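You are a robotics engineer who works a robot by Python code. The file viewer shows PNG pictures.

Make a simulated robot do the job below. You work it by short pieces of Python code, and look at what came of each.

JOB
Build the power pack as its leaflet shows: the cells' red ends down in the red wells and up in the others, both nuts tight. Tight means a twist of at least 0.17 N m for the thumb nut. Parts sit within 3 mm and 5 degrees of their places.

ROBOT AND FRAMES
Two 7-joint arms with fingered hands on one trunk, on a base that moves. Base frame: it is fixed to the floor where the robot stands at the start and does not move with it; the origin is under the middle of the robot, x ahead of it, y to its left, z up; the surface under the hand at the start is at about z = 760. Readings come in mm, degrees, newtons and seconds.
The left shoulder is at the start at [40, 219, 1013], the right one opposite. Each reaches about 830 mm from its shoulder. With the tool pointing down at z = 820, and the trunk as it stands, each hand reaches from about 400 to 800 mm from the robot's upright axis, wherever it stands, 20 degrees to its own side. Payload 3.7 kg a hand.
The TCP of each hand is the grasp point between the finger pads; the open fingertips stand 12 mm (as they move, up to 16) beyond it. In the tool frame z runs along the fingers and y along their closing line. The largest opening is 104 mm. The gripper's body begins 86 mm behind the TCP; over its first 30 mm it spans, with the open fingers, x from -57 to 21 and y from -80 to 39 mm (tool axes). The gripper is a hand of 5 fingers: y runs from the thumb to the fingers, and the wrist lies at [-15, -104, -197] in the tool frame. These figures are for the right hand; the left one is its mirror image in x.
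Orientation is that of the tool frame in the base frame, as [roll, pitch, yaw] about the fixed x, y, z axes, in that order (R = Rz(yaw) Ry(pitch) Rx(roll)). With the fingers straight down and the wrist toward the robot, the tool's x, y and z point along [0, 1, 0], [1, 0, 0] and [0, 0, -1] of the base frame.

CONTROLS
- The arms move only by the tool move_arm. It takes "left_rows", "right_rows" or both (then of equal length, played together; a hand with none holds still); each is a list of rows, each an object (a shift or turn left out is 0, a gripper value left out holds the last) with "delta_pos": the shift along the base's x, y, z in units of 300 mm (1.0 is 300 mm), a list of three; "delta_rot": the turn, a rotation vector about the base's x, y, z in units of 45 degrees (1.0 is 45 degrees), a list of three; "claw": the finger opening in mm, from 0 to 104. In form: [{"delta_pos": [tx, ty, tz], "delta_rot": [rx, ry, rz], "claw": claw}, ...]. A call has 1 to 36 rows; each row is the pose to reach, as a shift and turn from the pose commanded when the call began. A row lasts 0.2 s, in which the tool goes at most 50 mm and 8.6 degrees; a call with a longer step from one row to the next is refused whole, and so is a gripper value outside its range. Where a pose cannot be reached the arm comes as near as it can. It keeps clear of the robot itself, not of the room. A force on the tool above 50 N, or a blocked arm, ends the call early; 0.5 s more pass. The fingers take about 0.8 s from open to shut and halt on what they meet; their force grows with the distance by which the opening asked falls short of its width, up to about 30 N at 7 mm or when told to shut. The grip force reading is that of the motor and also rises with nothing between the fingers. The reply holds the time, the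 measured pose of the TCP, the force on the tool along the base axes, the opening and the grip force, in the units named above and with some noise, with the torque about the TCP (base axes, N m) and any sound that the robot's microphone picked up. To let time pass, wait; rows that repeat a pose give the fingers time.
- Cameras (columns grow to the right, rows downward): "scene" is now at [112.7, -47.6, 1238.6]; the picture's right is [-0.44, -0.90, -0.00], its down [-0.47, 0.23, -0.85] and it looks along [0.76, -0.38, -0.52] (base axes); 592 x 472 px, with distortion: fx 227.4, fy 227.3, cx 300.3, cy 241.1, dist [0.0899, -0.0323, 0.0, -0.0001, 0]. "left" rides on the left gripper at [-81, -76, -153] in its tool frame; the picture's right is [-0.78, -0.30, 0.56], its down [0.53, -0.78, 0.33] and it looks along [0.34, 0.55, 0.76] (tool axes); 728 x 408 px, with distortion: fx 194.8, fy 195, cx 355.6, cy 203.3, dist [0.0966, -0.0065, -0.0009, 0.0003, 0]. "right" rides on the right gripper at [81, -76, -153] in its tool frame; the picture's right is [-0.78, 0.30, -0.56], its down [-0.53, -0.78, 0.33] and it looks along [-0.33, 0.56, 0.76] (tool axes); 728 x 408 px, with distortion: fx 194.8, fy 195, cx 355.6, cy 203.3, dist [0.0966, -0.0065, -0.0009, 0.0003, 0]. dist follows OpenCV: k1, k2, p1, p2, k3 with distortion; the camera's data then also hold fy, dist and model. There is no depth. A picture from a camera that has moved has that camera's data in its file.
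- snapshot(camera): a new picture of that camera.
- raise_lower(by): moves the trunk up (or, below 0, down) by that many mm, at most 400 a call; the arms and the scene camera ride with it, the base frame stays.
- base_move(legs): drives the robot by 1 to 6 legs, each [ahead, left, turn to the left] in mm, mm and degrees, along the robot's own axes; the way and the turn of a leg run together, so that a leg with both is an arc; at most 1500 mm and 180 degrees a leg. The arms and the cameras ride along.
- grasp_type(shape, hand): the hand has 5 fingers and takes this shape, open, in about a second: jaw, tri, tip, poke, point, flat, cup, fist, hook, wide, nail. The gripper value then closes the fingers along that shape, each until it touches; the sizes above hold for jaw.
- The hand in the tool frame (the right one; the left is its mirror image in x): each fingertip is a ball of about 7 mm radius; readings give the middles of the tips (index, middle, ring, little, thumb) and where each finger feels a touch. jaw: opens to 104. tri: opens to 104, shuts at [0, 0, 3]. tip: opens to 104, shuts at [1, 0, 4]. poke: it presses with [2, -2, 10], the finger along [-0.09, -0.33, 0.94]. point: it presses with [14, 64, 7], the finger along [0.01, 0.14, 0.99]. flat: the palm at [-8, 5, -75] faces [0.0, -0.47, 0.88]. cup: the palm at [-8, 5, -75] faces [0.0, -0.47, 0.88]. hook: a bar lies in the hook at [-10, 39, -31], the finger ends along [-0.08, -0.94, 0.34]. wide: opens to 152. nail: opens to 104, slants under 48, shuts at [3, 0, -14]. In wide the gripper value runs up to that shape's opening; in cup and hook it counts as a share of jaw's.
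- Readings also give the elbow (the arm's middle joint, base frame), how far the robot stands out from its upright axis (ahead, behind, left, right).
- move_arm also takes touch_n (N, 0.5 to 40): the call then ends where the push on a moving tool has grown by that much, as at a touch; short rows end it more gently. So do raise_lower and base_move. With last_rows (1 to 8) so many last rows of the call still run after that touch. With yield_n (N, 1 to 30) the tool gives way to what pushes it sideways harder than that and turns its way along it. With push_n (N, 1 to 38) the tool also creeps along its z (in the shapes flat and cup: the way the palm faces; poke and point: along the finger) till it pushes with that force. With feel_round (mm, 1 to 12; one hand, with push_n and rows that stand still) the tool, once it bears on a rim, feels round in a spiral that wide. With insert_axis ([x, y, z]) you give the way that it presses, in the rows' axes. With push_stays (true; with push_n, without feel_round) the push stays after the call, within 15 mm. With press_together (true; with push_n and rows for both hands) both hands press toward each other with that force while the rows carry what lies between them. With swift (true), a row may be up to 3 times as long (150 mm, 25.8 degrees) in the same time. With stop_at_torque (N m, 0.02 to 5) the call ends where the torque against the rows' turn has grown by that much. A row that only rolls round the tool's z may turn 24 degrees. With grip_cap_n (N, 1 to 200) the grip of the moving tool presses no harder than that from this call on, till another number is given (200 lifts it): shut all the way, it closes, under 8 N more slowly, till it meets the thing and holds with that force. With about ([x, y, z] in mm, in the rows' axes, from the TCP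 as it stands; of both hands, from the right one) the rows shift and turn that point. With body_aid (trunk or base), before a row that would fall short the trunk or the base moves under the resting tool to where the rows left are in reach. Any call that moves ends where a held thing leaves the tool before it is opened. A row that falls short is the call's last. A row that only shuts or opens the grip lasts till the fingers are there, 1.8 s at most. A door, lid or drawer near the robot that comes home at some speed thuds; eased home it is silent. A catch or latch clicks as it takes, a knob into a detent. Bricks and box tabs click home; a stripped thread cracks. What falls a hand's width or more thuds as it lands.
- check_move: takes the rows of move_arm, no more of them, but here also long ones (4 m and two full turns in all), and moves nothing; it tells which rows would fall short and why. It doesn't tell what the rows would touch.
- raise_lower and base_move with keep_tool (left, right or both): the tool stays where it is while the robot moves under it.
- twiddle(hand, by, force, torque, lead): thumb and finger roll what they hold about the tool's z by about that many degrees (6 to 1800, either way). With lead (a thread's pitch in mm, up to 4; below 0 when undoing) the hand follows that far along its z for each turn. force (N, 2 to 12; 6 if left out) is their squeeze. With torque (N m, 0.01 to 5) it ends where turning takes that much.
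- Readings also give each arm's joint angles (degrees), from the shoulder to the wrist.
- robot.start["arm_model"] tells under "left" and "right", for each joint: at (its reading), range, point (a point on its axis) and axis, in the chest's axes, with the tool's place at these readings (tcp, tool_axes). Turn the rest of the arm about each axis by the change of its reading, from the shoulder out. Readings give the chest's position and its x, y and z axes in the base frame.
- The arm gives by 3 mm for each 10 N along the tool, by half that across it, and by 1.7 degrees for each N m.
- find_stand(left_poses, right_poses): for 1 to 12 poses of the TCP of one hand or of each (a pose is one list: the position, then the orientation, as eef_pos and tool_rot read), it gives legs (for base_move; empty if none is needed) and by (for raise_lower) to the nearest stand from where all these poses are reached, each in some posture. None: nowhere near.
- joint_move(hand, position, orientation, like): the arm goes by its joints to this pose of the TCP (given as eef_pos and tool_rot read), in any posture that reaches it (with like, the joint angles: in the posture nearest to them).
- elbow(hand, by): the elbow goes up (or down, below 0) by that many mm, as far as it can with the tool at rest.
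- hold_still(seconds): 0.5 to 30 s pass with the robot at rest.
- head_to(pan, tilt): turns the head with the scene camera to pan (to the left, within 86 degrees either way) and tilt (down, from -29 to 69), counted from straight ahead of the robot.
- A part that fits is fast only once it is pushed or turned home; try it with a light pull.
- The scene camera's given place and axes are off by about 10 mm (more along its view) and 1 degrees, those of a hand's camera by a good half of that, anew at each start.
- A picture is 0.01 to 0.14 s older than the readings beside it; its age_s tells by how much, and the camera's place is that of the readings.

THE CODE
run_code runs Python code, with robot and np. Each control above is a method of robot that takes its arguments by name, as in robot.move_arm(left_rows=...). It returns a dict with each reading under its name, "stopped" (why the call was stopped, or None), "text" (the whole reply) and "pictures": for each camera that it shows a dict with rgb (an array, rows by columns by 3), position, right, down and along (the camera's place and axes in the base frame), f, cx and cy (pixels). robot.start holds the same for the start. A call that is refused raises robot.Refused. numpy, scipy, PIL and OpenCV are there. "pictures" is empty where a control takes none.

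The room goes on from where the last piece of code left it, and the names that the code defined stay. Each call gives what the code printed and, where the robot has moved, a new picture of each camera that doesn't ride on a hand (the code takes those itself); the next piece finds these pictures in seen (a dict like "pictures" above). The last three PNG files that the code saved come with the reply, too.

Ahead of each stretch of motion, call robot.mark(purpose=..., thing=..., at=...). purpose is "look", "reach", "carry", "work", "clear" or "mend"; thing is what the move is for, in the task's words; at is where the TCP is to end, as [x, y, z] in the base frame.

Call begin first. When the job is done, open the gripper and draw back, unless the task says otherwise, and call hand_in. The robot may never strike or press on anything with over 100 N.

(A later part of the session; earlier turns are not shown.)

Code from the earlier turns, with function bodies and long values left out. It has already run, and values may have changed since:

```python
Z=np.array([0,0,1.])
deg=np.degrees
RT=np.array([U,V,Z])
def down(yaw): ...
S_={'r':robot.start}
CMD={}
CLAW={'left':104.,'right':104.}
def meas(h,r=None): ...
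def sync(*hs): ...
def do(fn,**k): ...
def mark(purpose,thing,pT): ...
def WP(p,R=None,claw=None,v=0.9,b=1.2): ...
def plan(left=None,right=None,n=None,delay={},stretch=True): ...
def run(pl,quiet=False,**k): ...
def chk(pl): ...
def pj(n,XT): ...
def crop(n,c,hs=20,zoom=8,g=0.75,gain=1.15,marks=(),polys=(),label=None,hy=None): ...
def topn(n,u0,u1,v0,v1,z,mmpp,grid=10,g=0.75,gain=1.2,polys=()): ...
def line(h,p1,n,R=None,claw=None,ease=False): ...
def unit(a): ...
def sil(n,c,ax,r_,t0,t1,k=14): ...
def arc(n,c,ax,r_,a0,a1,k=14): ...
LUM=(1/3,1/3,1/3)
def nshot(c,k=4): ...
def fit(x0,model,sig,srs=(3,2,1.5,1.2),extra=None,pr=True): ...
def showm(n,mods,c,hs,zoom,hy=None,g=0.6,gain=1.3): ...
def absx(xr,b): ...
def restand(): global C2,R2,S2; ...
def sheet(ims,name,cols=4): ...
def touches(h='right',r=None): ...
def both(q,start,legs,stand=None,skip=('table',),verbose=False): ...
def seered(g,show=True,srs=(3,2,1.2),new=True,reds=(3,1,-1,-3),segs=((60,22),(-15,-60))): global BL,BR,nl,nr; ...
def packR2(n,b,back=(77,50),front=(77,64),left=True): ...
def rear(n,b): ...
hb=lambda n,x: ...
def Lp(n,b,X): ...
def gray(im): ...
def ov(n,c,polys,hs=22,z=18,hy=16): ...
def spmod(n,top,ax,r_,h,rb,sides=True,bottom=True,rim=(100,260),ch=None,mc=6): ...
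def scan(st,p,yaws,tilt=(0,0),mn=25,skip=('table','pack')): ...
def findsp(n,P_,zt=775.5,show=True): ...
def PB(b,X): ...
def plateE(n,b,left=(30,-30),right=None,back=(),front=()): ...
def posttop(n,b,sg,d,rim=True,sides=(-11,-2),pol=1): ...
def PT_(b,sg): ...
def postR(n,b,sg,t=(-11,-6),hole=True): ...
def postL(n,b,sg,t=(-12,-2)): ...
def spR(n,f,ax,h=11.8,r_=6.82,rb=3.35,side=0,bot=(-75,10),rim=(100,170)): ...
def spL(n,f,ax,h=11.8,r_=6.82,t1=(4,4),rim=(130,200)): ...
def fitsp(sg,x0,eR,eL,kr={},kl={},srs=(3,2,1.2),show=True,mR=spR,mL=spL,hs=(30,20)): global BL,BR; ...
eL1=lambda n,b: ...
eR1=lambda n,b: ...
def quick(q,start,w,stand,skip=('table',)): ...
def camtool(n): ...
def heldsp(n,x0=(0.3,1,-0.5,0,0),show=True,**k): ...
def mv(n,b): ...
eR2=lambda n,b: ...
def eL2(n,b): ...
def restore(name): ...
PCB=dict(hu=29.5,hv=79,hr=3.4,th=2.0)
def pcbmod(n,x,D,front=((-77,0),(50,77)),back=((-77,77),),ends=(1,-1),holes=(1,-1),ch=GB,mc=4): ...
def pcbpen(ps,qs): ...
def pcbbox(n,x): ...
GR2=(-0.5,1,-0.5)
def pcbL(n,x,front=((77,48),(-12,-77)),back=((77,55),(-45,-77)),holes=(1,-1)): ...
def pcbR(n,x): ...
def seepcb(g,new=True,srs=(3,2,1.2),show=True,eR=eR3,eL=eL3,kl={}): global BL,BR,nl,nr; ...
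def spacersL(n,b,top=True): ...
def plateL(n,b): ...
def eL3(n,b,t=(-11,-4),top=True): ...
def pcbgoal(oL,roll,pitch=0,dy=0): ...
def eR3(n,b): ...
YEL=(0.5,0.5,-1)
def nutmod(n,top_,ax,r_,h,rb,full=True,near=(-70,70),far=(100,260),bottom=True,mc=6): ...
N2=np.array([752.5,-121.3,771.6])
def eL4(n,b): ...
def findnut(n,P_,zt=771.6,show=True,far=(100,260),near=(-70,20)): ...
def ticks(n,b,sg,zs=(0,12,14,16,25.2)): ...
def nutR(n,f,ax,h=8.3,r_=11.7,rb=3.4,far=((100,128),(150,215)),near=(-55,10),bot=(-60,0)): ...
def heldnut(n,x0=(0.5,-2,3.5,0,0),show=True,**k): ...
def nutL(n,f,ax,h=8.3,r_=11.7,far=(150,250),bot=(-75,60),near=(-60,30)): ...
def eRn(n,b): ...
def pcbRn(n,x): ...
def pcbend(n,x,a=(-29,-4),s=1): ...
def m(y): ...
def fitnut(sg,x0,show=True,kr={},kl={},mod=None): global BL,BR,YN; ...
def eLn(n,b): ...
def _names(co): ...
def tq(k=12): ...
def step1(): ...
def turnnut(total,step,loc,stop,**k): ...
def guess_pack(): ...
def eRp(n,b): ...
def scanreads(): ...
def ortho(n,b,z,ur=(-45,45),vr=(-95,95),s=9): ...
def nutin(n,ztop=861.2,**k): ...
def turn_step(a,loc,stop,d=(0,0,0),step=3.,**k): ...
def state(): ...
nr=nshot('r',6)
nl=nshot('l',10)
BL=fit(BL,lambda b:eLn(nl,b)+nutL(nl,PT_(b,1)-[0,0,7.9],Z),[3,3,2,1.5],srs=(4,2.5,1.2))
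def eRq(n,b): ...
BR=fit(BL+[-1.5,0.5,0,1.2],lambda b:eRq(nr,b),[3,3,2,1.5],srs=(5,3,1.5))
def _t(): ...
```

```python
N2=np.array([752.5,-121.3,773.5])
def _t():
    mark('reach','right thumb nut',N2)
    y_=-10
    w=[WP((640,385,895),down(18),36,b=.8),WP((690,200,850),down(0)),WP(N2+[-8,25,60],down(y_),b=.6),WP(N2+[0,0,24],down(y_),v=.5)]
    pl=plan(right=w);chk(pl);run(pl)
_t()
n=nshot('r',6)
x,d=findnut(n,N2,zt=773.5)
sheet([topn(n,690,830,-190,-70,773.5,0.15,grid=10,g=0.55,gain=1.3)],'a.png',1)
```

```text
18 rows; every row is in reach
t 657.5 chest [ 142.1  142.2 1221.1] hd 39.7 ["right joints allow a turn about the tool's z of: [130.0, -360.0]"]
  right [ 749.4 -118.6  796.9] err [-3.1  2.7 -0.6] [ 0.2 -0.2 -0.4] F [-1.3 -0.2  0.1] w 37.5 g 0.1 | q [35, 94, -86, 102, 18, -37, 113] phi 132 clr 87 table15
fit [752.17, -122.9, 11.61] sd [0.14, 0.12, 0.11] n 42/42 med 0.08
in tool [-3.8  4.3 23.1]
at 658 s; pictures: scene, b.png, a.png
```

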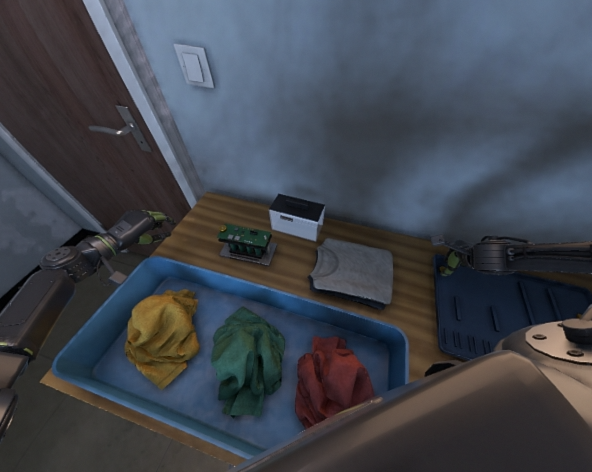

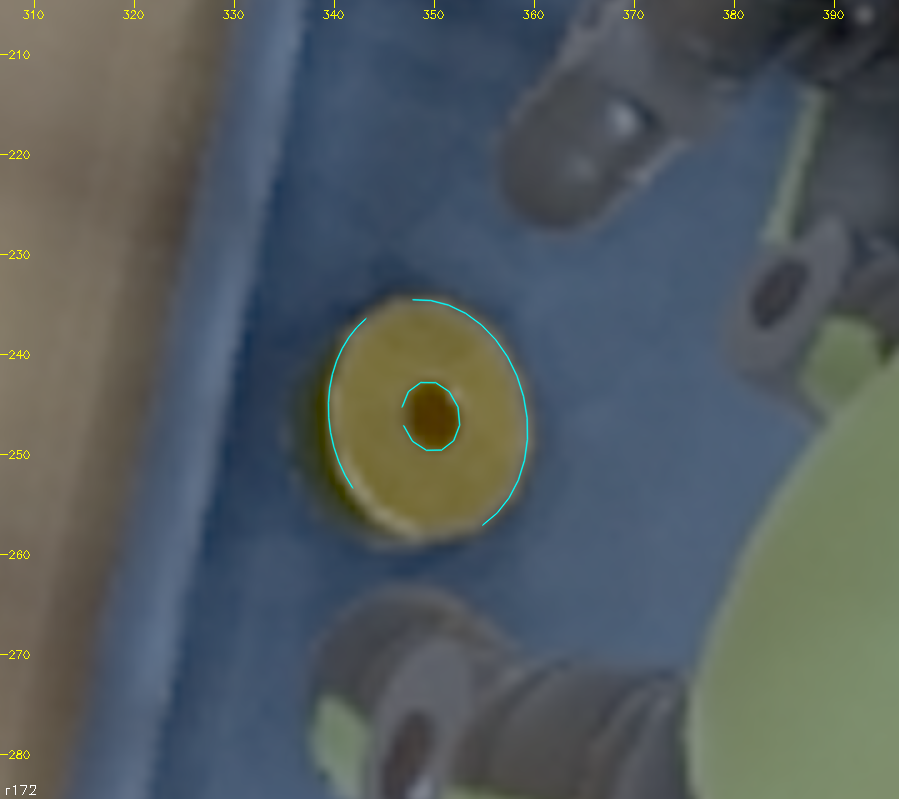

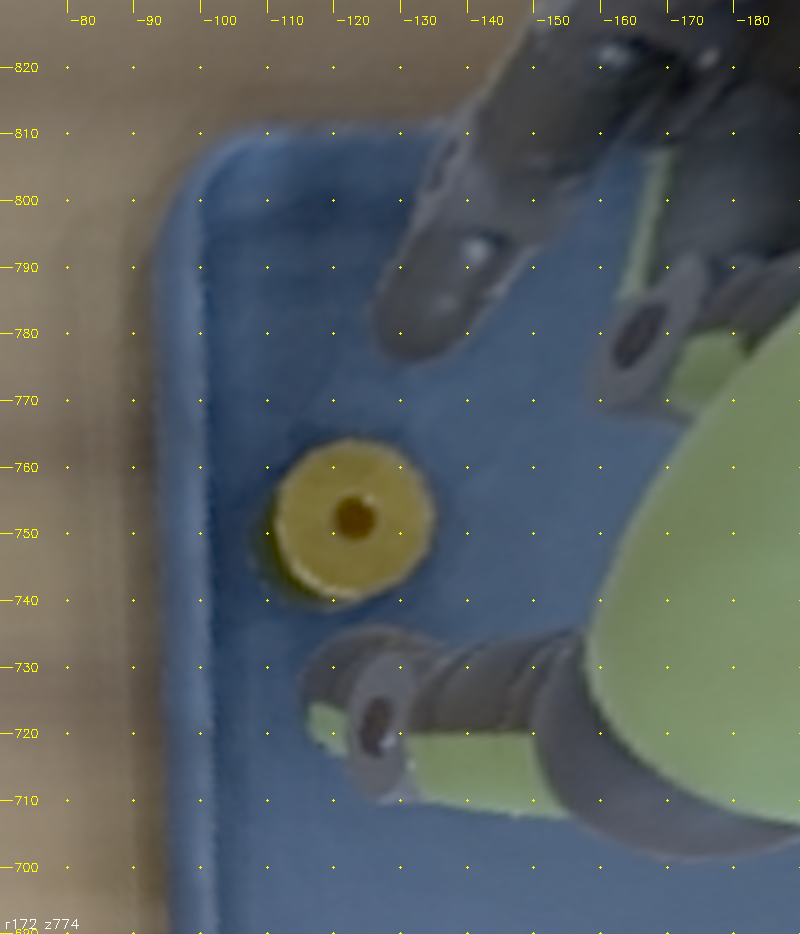

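```python
def _t():
    pa,Ra=CMD['right'];g=pa+Ra@[d[0]-1.5,d[1]+1.6,0];g[2]=pa[2]-d[2]+1.6
    run(plan(right=[WP(g+[0,0,11],Ra,34,v=.35,b=.1),WP(g-[0,0,2.5],Ra,v=.12)]),touch_n=3);print(touches(),np.array(S_['r']['right_fingertips'])[[0,4]])
_t()
n=nshot('r',6);x,d=findnut(n,x,zt=773.5)
```

```text
STOPPED: stopped in row 3 (right hand): the force on the tool changed by as much as was asked; the commanded pose now lies on the row's line, as far along as the tool got
t 659.4 chest [ 142.4  142.1 1221.1] hd 39.7 ['right_touch: [[0.5, 10.8, 2.9], -, -, -, [1.8, -9.6, 0.7]]', "right joints allow a turn about the tool's z of: [150.0, -30.0]", "stopped in row 3 (right hand): the force on the tool changed by as much as was asked; the commanded pose now lies on the row's line, as far along as the tool got"]
  right [ 755.2 -124.4  775.1] err [0. 0. 0.] [0. 0. 0.] F [ 0.4 -1.7 -0.4] w 32.0 g 7.0 | q [34, 91, -87, 97, 16, -35, 116] phi 134 clr 66 table15
[array([ 0.5, 10.8,  2.9]), array([ 1.8, -9.6,  0.7])] [[  0.7  16.    2.6]
 [  1.5 -17.    0.4]]
fit [755.79, -122.23, 11.57] sd [0.2, 0.15, 0.12] n 39/42 med 0.14
in tool [2.6 0.5 1.9]
at 659 s; pictures: scene, b.png
```

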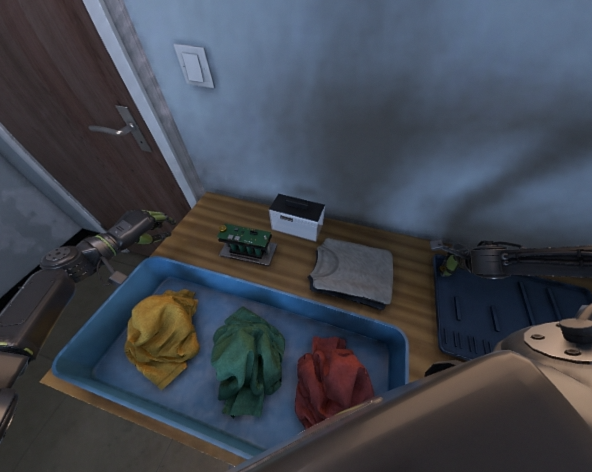

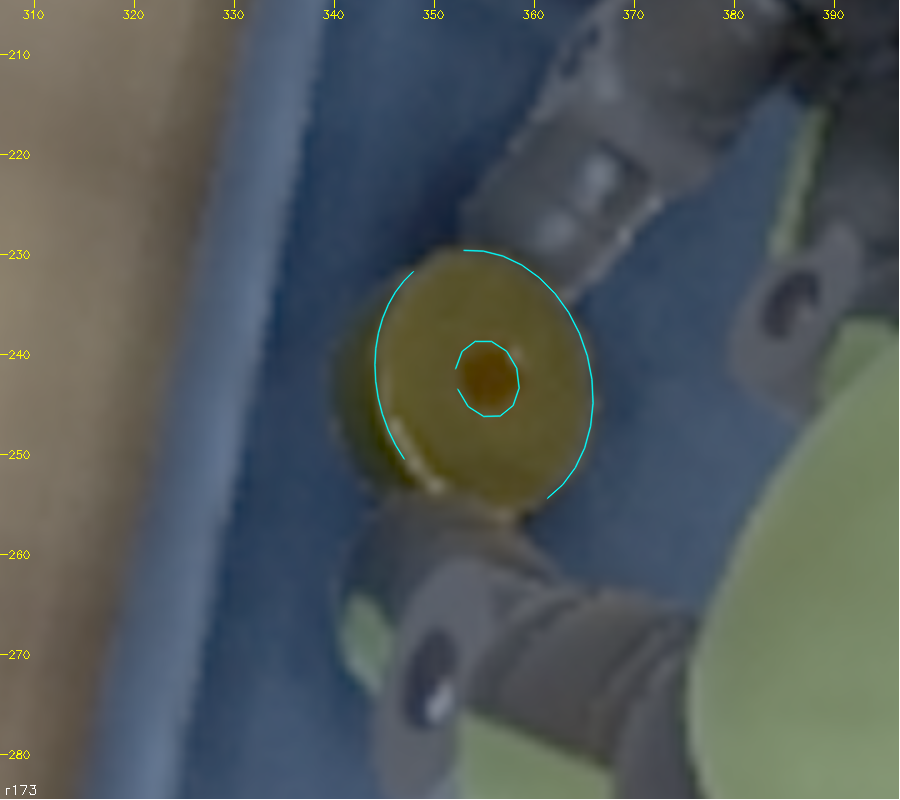

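```python
r=do('move_arm',right_rows=[{'claw':0.}]*3,push_n=3,grip_cap_n=7);CLAW['right']=0.;sync('right');state()
PRp=PT_([628.5,496.6,7.2,0],-1);print(PRp)
if S_['r']['right_grasp_force']>5:
    mark('carry','right thumb nut',PRp+[0,0,16])
    pa,Ra=CMD['right'];r=run({'right':[(pa+[0,0,d_],Ra,None) for d_ in (4,11,18)]},quiet=True);state()
n=nshot('r',6)
xt=heldnut(n,x0=(2.5,0,2.2,0,0),far=((110,200),),bot=None)
```

```text
yaw -10.4 p [ 755.4 -123.9  775.6] w 20.7 g 7.7 F [ 0.4 -0.6 -4.2] T -0.02 0.03 [0.000] I [ 1.6 15.5  2.6] M [ -8.   -1.7 -59.3] T [  0.7 -16.4   1.3] [[1.7, 11.9, 5.5], None, None, None, [0.5, -11.4, 2.9]] 
[636.6 427.2 860.7]
yaw -10.4 p [ 755.2 -124.8  793.7] w 20.5 g 7.0 F [0.5 0.  0.2] T 0.01 -0.02 [-0.010] I [ 0.5 15.3  3.7] M [ -8.   -1.7 -59.3] T [  0.7 -16.    2. ] [[1.0, 11.2, 4.5], None, None, None, [0.5, -10.3, 1.8]] 
fit [2.65, 0.56, 2.26, 0.01, -0.01] sd [0.54, 0.52, 0.96, 0.03, 0.04] n 27/28 med 0.09
at 662 s; pictures: scene, a.png
```

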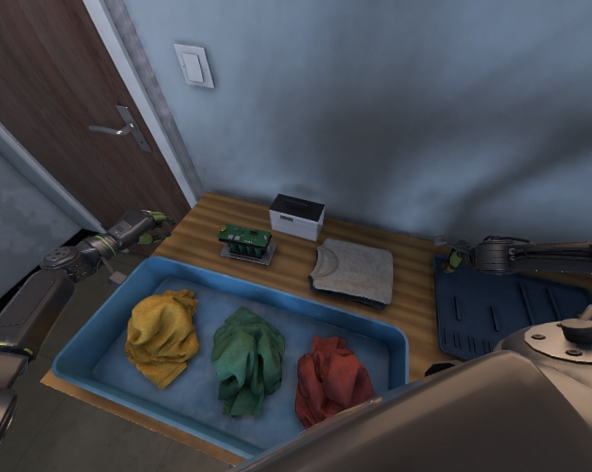

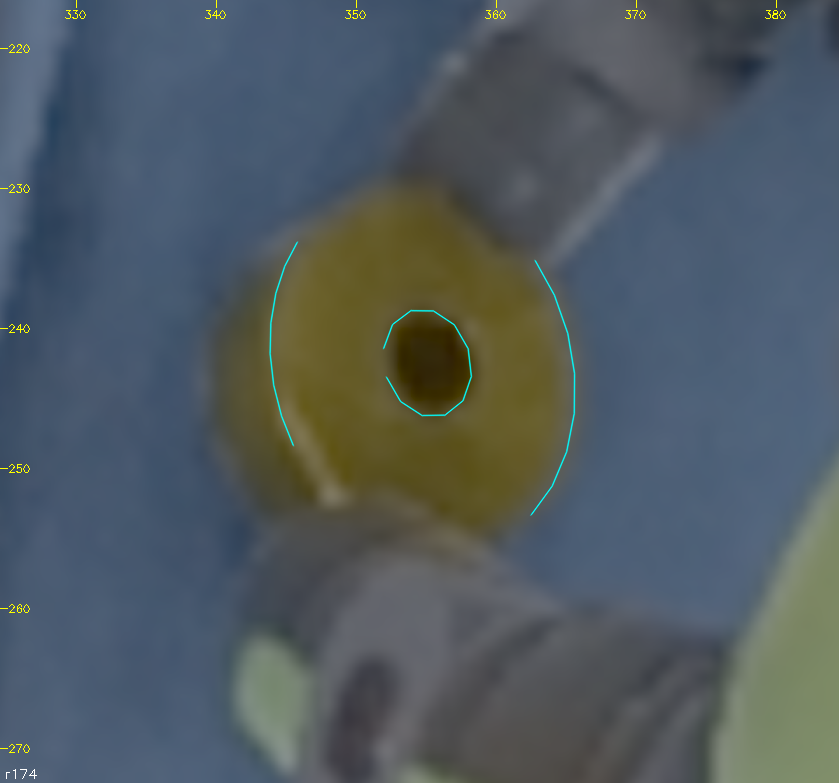

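```python
def _t():
    q=np.array(S_['r']['right_joint angles']);RL=down(50)
    pt=PRp+[0,0,11.3+6]-RL@xt[:3];print(pt)
    w=[WP((735,-60,822),down(-8),v=.6,b=.6),WP((660,230,832),down(18),v=.8),WP((638,345,888),down(38),v=.8,b=.6),WP(pt+[0,-12,10],RL,v=.6,b=.3),WP(pt,RL,v=.3)]
    both(q,CMD['right'],[('go',w),('turn',[WP(pt-[0,0,18],down(75)),WP(pt-[0,0,18],down(10))])],skip=('table','pack'));pl=plan(right=w);chk(pl);print([a[0].round().tolist() for a in pl['right'] if 280<a[0][1]<460])
    return pl
plx=_t()
```

```text
[638.2 425.1 880.3]
go       sim right 17 rows: clr 82 cover15 @10 lim 25@6 err 0.0 dq 7 end [63, 33, -79, 92, 38, -64, 56] phi 77
turn     sim right 13 rows: clr 87 cover15 @3 lim 25@12 err 0.1 dq 10 end [59, 20, -76, 85, 24, -90, 91] phi 69
go       sim right 17 rows: clr 82 cover15 @10 lim 19@6 err 0.0 dq 7 end [63, 33, -79, 92, 38, -64, 56] phi 77
turn     sim right 13 rows: clr 87 cover15 @3 lim 18@12 err 0.1 dq 10 end [59, 20, -76, 85, 24, -90, 91] phi 69
17 rows; every row is in reach
[[650.0, 284.0, 858.0], [643.0, 319.0, 875.0], [639.0, 356.0, 887.0], [638.0, 388.0, 889.0], [638.0, 415.0, 887.0], [638.0, 425.0, 880.0]]
at 662 s; pictures: scene
```

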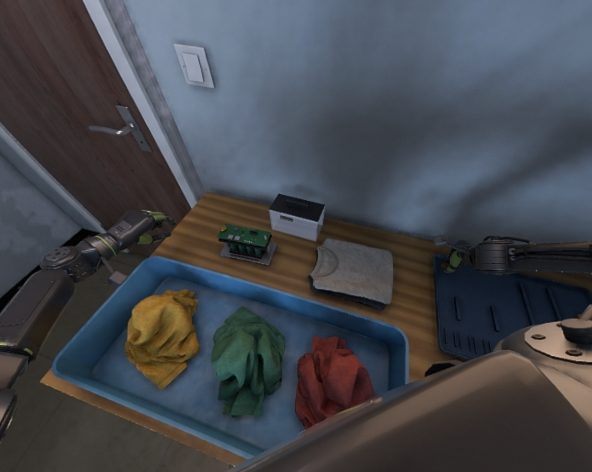

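```python
r=run(plx);state()
nr=nshot('r',6);nl=nshot('l',8);xt=heldnut(nr,xt,show=False,far=((110,200),),bot=None)
BL=fit(BL,lambda b:plateL(nl,b)+nutL(nl,PT_(b,1)-[0,0,7.9],Z)+[(nl,X,Xo,LUM,-1,15) for X,Xo in sil(nl,PT_(b,-1),Z,2.9,-7,-2,10)],[3,3,2,1.5],srs=(4,2.5,1.2))
sheet([crop(nr,pj(nr,PRp)[0]+[-20,-10],75,6,g=0.55),crop(nl,pj(nl,PRp)[0],32,14,g=0.55)],'a.png',2)
```

```text
t 666.2 chest [ 143.1  144.2 1221.6] hd 39.7 ['right_touch: [[1.1, 11.2, 3.9], -, -, -, [0.8, -10.2, 2.6]]', "right joints allow a turn about the tool's z of: [120.0, -110.0]"]
  right [636.2 424.4 878.7] err [-2.1 -0.7 -1.6] [ 0.2  0.2 -0.3] F [-0.7 -0.6  0.1] w 20.5 g 6.8 | q [64, 32, -80, 92, 38, -63, 57] phi 77 clr 67 pack15
yaw 49.7 p [636.2 424.4 878.7] w 20.5 g 6.8 F [ 0.1 -0.9 -0.1] T 0.02 0.03 [-0.020] I [ 0.5 15.3  3.7] M [ -8.   -1.7 -59.3] T [  0.7 -16.    2. ] [[1.1, 11.2, 3.9], None, None, None, [0.8, -10.2, 2.6]] 
fit [2.23, 1.1, 2.02, -0.12, 0.15] sd [0.53, 0.53, 0.96, 0.04, 0.06] n 21/28 med 0.15
fit [630.93, 495.9, 7.45, -2.1] sd [0.67, 0.4, 0.23, 0.3] n 72/104 med 0.19
at 666 s; pictures: scene, a.png
```

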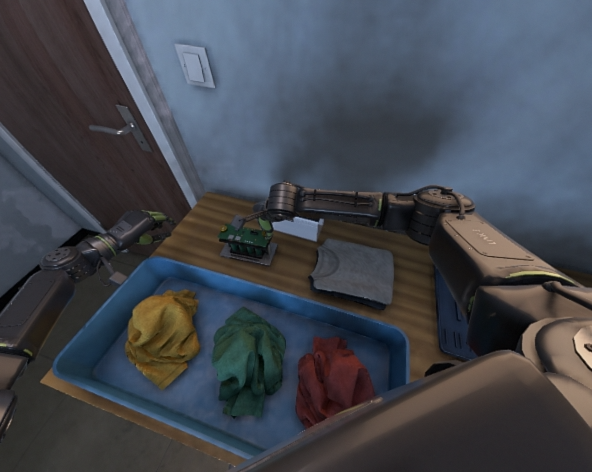

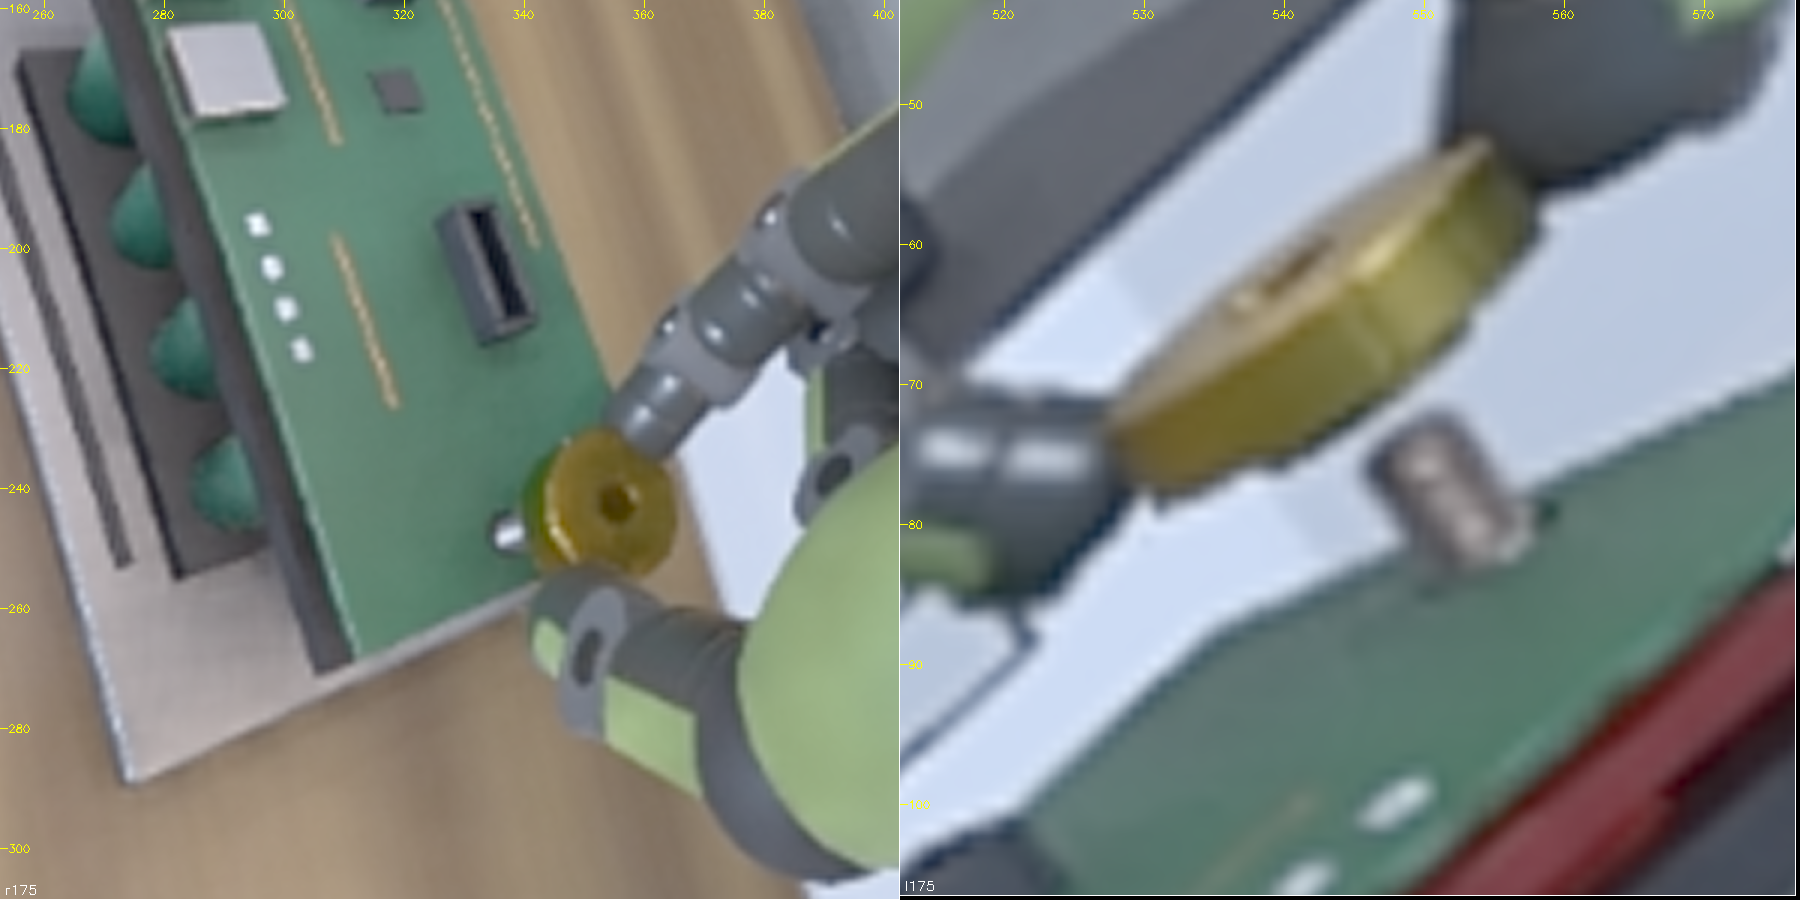

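```python
GP=np.array([0,0.4,849.3,-0.7,0,0])
def eR5(n,b,post=True):
    o=plateE(n,b,left=None,right=(-22,-30),front=((-72,60),))+pcbmod(n,absx(GP,b),PCB,front=((-77,60),),back=((-52,60),),ends=(),holes=(),ch=GR2)+pcbend(n,absx(GP,b),(-29,-5),-1)
    if post: o+=[(n,X,Xo,LUM,0,10) for X,Xo in sil(n,PT_(b,-1),Z,2.9,-11,-8,5)]
    return o
def eL5(n,b,t=(-7,-2),cap=True):
    o=plateL(n,b)+nutL(n,PT_(b,1)-[0,0,7.9],Z)+[(n,X,Xo,LUM,-1,15) for X,Xo in sil(n,PT_(b,-1),Z,2.9,*t,14)]
    if cap: o.append((n,*arc(n,PT_(b,-1),Z,2.3,120,240,10),LUM,-1,15))
    return o
def nutL2(n,f,ax,h=8.0,r_=11.7):
    t_=f+ax*h;return [(n,*arc(n,t_,ax,r_,115,245,14),YEL,1,4),(n,*arc(n,f,ax,r_,-70,-42,6),YEL,1,4),(n,*arc(n,f,ax,r_,42,70,6),YEL,1,4),(n,*arc(n,t_,ax,r_,-70,70,14),LUM,1,5),(n,*arc(n,t_,ax,3.4,0,330,12),LUM,-1,8)]
def fitnut2(x0,post=True,kl={}):
    global BR,BL
    BR=fit(BR,lambda b:eR5(nr,b,post),[3,3,.6,1.5],srs=(5,3,1.2));BL=fit(BL,lambda b:eL5(nl,b,**kl),[2,2,.5,2],srs=(3,2,1.2))
    def m(y):
        ax=unit([y[3],y[4],1]);bR,bL=y[5:9],y[9:13]
        return nutR(nr,PT_(bR,-1)+y[:3],ax,h=8.0,far=((110,200),))+eR5(nr,bR,post)+nutL2(nl,PT_(bL,-1)+y[:3],ax)+eL5(nl,bL,**kl)
    y=fit(np.r_[x0,BR,BL],m,[4,4,4,.05,.05,3,3,.3,2,1,1,.2,1],srs=(4,2.5,1.2));M=m(y);BR=y[5:9];BL=y[9:13]
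    sheet([showm(nr,M,pj(nr,PT_(BR,-1))[0]+[-5,-5],45,10,g=.6,gain=1.1),showm(nl,M,pj(nl,PT_(BL,-1))[0],25,18,g=.6,gain=1.1)],'a.png',2)
    return y[:5]
BR=np.array([628.5,496.6,7.2,0]);BR=fit(BR,lambda b:eR5(nr,b,False),[4,4,1,1.5],srs=(6,3,1.5))
p,R=camtool(nr);f0=p+R@[2.6,0.6,2.2]-Z*8-PT_(BR,-1);print(f0)
yn=fitnut2(np.r_[f0,0,0])
```

```text
fit [623.65, 496.73, 5.94, 0.89] sd [0.43, 0.12, 0.19, 0.74] n 62/66 med 0.12
[ 3.7 -1.   6.5]
fit [623.49, 496.71, 5.91, 1.19] sd [0.42, 0.12, 0.18, 0.73] n 62/76 med 0.14
fit [630.69, 496.03, 7.51, -1.97] sd [0.6, 0.38, 0.2, 0.27] n 83/122 med 0.17
fit [3.01, -1.95, 7.18, -0.07, -0.03, 623.11, 496.84, 6.15, 1.9, 630.66, 496.0, 7.47, -2.01] sd [0.38, 0.41, 0.23, 0.02, 0.02, 0.41, 0.11, 0.16, 0.72, 0.48, 0.33, 0.14, 0.22] n 202/286 med 0.2
at 666 s; pictures: a.png
```

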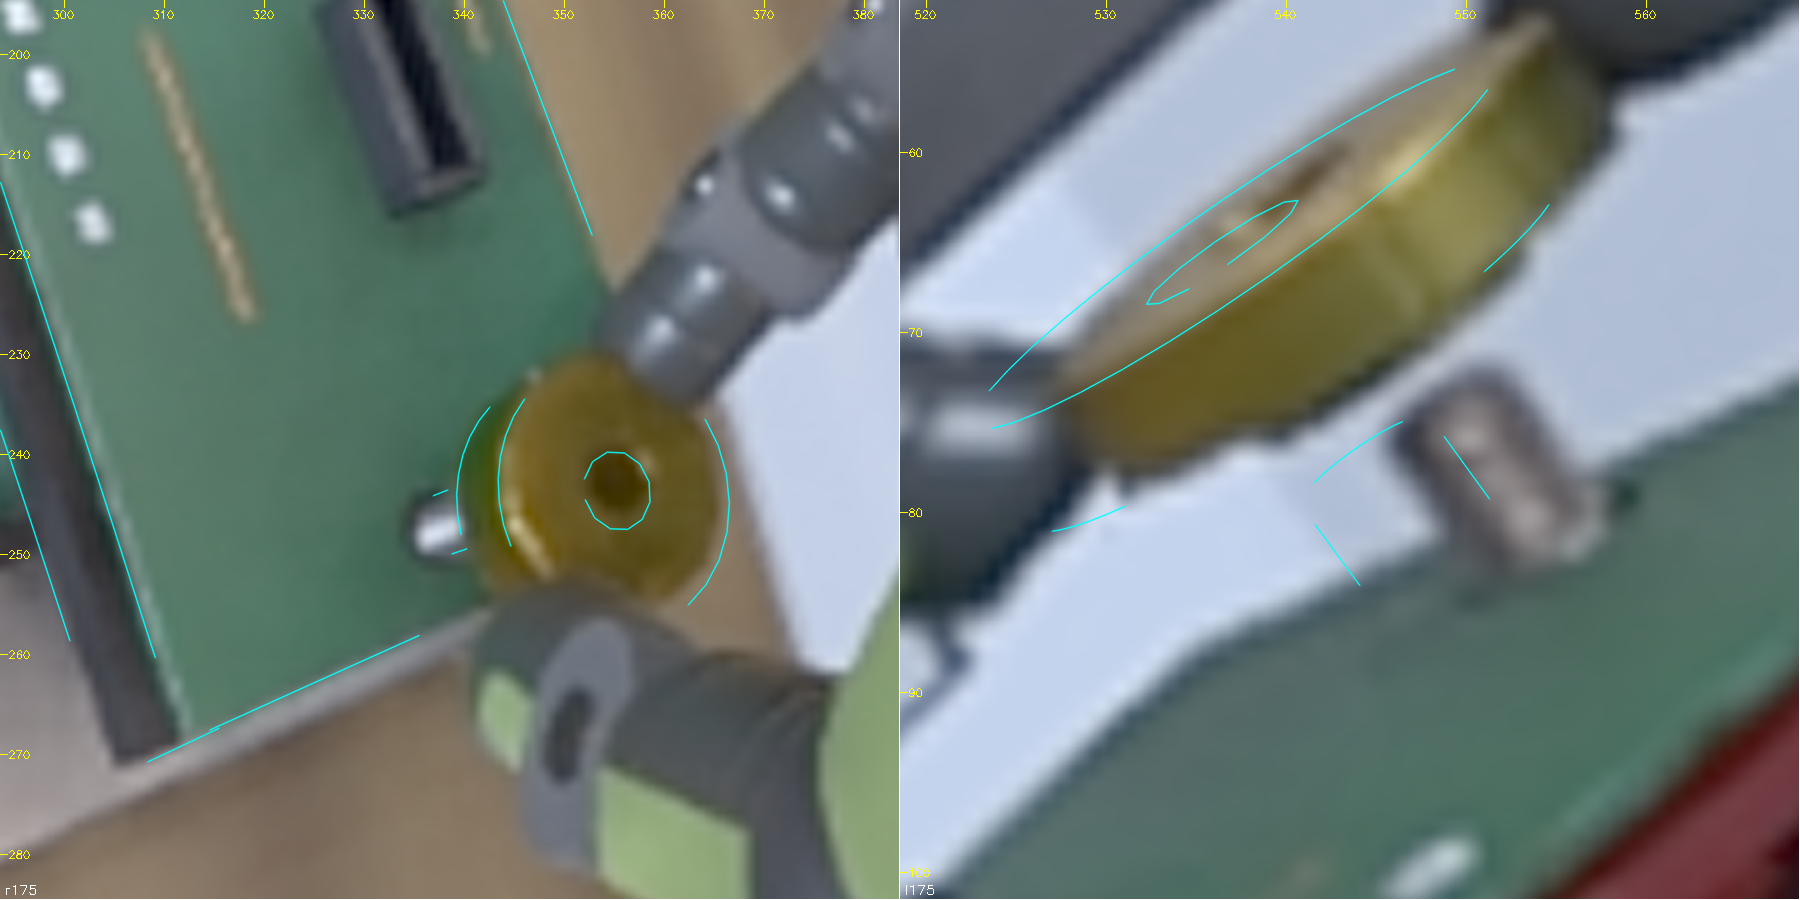

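```python
BL=fit([628.3,496.3,5.9,-1.5],lambda b:eL5(nl,b),[3,3,.5,2],srs=(5,3,1.2))
yn=fitnut2([3,-1.5,7,0,0])
```

```text
fit [626.84, 496.21, 6.04, -1.19] sd [0.54, 0.33, 0.2, 0.25] n 100/122 med 0.2
fit [623.29, 496.74, 5.97, 1.48] sd [0.41, 0.11, 0.18, 0.72] n 62/76 med 0.1
fit [626.71, 496.27, 6.09, -1.13] sd [0.53, 0.32, 0.2, 0.25] n 100/122 med 0.2
fit [2.98, -1.54, 7.37, -0.02, 0.01, 623.33, 496.77, 6.01, 1.42, 626.76, 496.2, 6.09, -1.16] sd [0.3, 0.26, 0.19, 0.01, 0.01, 0.4, 0.1, 0.14, 0.69, 0.43, 0.28, 0.14, 0.21] n 231/286 med 0.17
at 666 s; pictures: a.png
```

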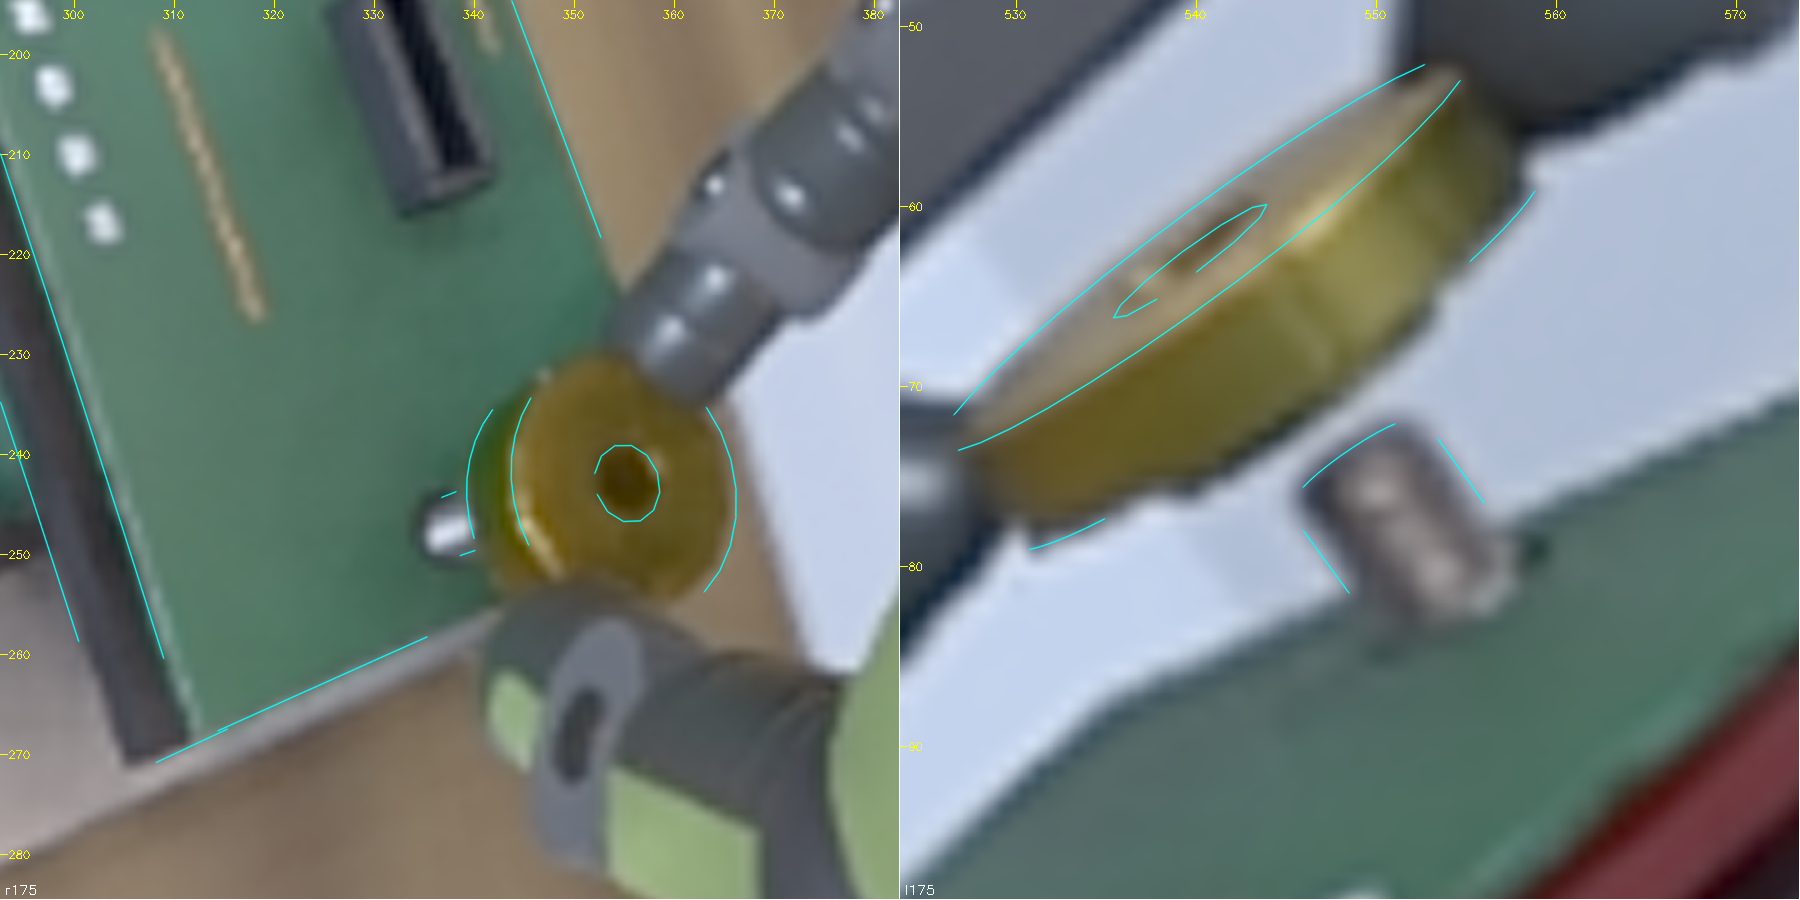

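```python
pa,Ra=CMD['right']
r=run(line('right',pa+[-3.0,1.5,-2.4],2,ease=True))
nr=nshot('r',6);nl=nshot('l',8)
yn=fitnut2([0,0,5,0,0],kl=dict(cap=False,t=(-7,-3)))
```

```text
t 667.1 chest [ 143.1  144.3 1221.6] hd 39.7 ['right_touch: [[0.7, 11.7, 3.3], -, -, -, [0.6, -9.1, 1.8]]', "right joints allow a turn about the tool's z of: [120.0, -110.0]"]
  right [634.7 425.9 875.4] err [-0.5 -0.7 -2.5] [ 0.   0.4 -0.1] F [0.2 0.3 0.3] w 20.5 g 7.7 | q [63, 32, -80, 92, 37, -64, 57] phi 77 clr 64 pack15
fit [622.94, 497.78, 6.01, 1.15] sd [0.44, 0.13, 0.2, 0.76] n 60/76 med 0.1
fit [627.43, 495.93, 5.86, -1.59] sd [0.55, 0.34, 0.2, 0.26] n 95/112 med 0.2
fit [0.64, 0.19, 5.3, -0.02, 0.01, 623.09, 497.75, 5.95, 0.84, 627.53, 495.89, 5.84, -1.6] sd [0.32, 0.27, 0.2, 0.01, 0.01, 0.44, 0.11, 0.15, 0.74, 0.43, 0.29, 0.14, 0.21] n 225/276 med 0.16
at 667 s; pictures: scene, a.png
```

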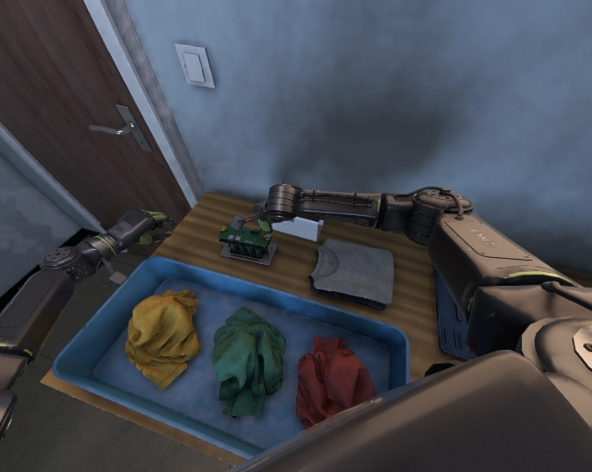

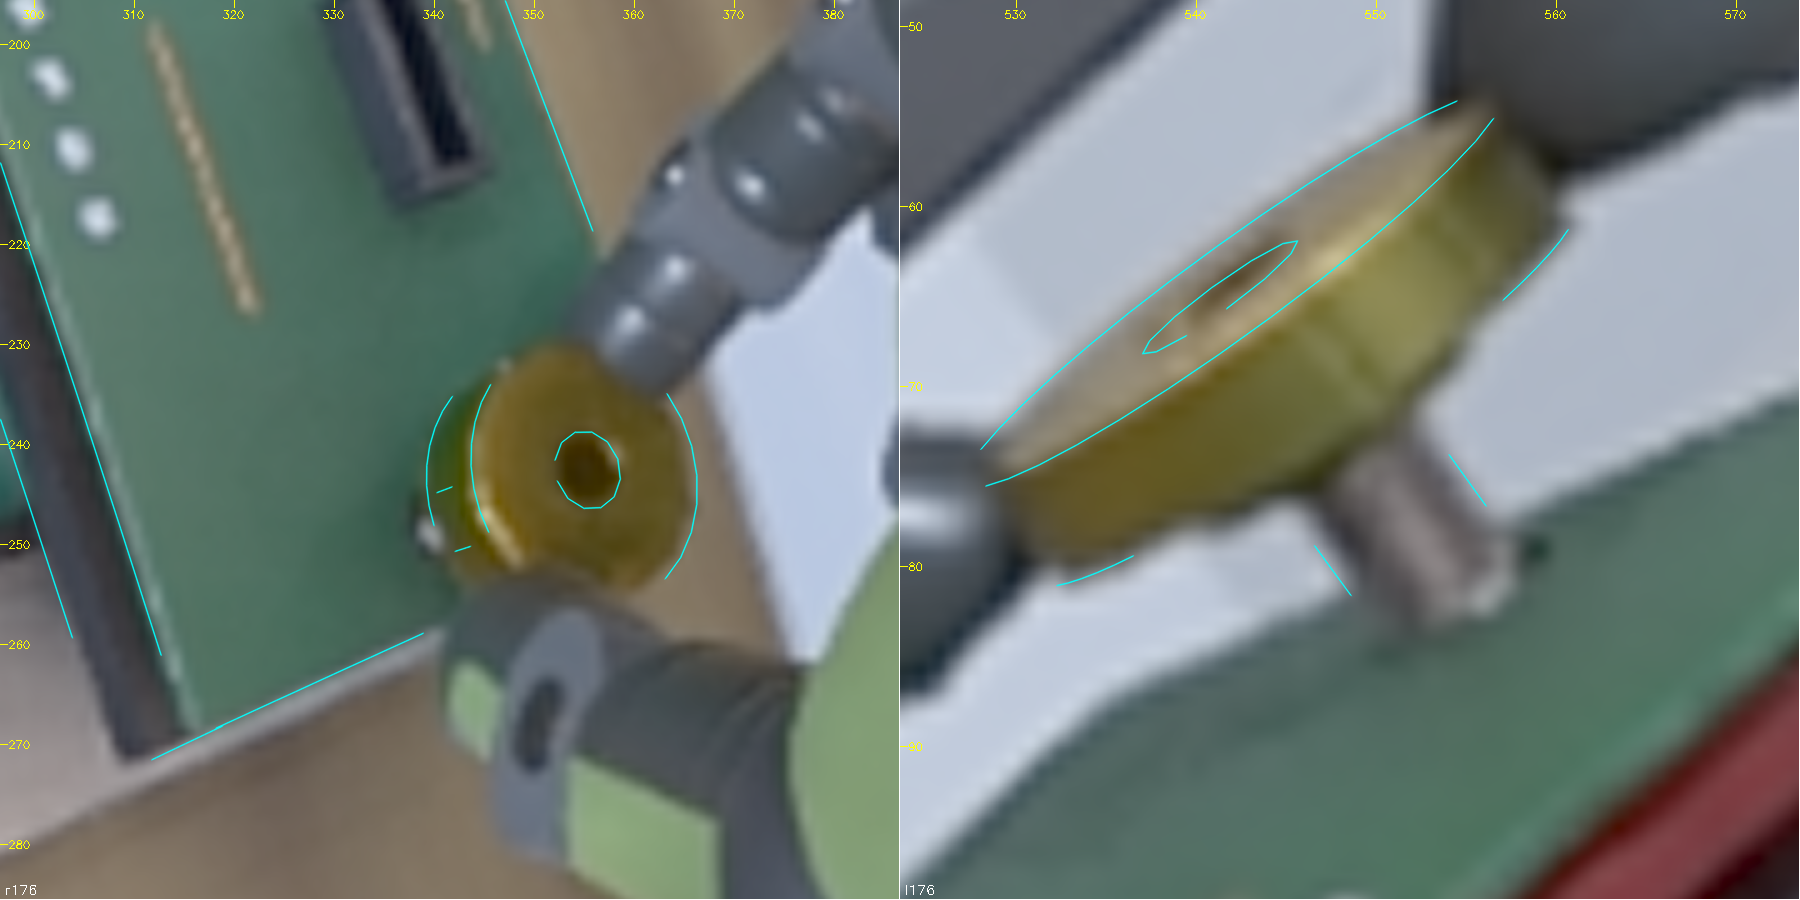

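```python
def _t():
    pa,Ra=CMD['right'];mark('carry','right thumb nut',pa+[-0.6,-0.2,-10])
    rows=[(pa+[-0.6,-0.2,-z],Ra,None) for z in (0.8,2,3.2,4.4,5.8,7.2,8.6,10,11.2)]
    run({'right':rows},quiet=True,touch_n=2.0);state()
_t()
z_prev=camtool(nr)[0][2]
nr=nshot('r',6);nl=nshot('l',8);dz_=camtool(nr)[0][2]-z_prev;print('dz',dz_)
def eL6(n,b): return plateL(n,b)+nutL(n,PT_(b,1)-[0,0,7.9],Z)+pcbL(n,absx(GP,b),front=((77,48),(-12,-77)),back=((77,55),(-45,-77)))
def fitnut3(x0,show=True):
    """right nut on its post, left camera only: height and tilt"""
    m=lambda y:nutL2(nl,PT_(BL,-1)+y[:3],unit([y[3],y[4],1]))
    y=fit(x0,m,[.7,.7,4,.05,.05],srs=(4,2.5,1.2))
    if show: sheet([crop(nr,(355,245),32,14,g=.6,gain=1.1),showm(nl,m(y),pj(nl,PT_(BL,-1))[0],25,18,g=.6,gain=1.1)],'a.png',2)
    return y
yn=fitnut3([0,0,5.3+dz_,0,0])
```

```text
yaw 49.8 p [633.9 423.8 870.1] w 21.7 g 6.9 F [0.2 2.5 0.1] T -0.01 -0.03 [0.010] I [ 1.5 15.6  2.9] M [ -8.   -1.7 -59.3] T [  0.3 -15.7   2.2] [[1.2, 10.8, 3.2], None, None, None, [0.5, -10.0, 2.4]] stopped in row 8 (right hand): the force on the tool changed by as much as was asked; the commanded pose now lies on the row's line, as far along as the tool got
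dz -4.735026525107855
fit [-0.07, -0.34, -0.82, -0.03, -0.02] sd [0.58, 0.52, 0.21, 0.02, 0.01] n 46/52 med 0.23
at 669 s; pictures: scene, a.png
```

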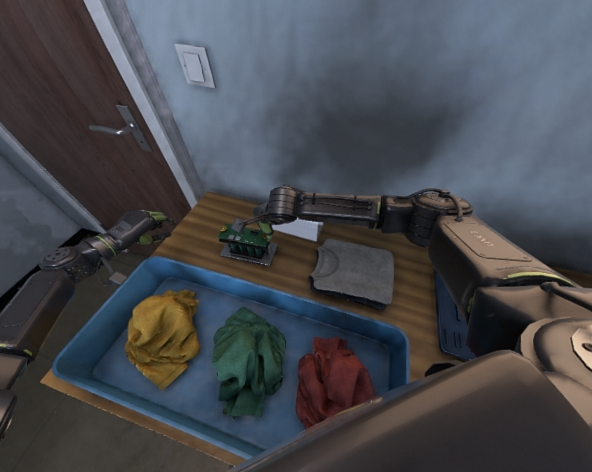

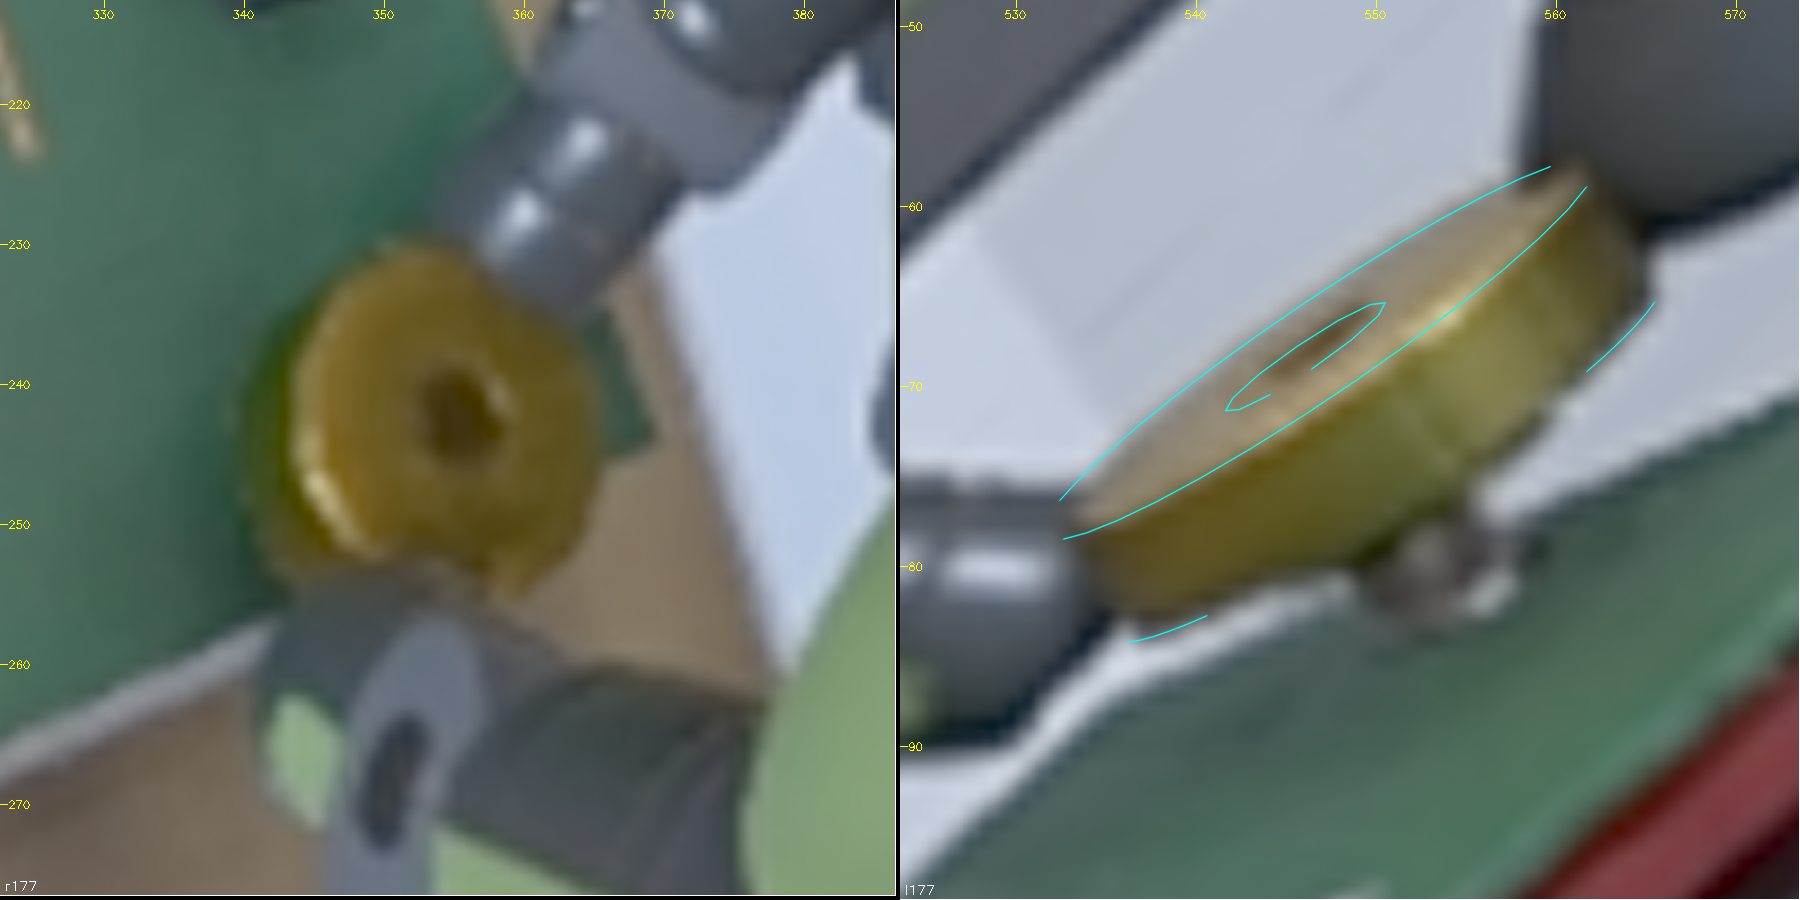

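```python
def _t():
    pa,Ra=CMD['right']
    rows=[(pa+Ra@[0,0.9,0]+[0,0,-z],Ra,None) for z in (0.6,1.6,2.6,3.6,4.6,5.6)]
    run({'right':rows},quiet=True,touch_n=3.0);state()
_t()
z_prev=camtool(nr)[0][2]
nr=nshot('r',6);nl=nshot('l',8);dz_=camtool(nr)[0][2]-z_prev;print('dz',dz_,camtool(nr)[0])
yn=fitnut3([0,0,yn[2]+dz_,0,0])
```

```text
yaw 49.8 p [635.  426.5 867.1] w 21.8 g 7.3 F [-0.5  0.1 -1.1] T 0.00 -0.00 [-0.010] I [ 0.1 16.4  3. ] M [ -8.   -1.7 -59.3] T [  0.2 -16.4   2.3] [[-0.1, 10.2, 2.8], None, None, None, [0.2, -10.4, 1.5]] stopped in row 6 (right hand): the force on the tool changed by as much as was asked; the commanded pose now lies on the row's line, as far along as the tool got
dz -4.534420889488047 [634.9 426.4 865.7]
fit [0.21, 0.04, -3.24, -0.01, -0.02] sd [0.57, 0.49, 0.2, 0.01, 0.01] n 48/52 med 0.18
at 671 s; pictures: scene, a.png
```

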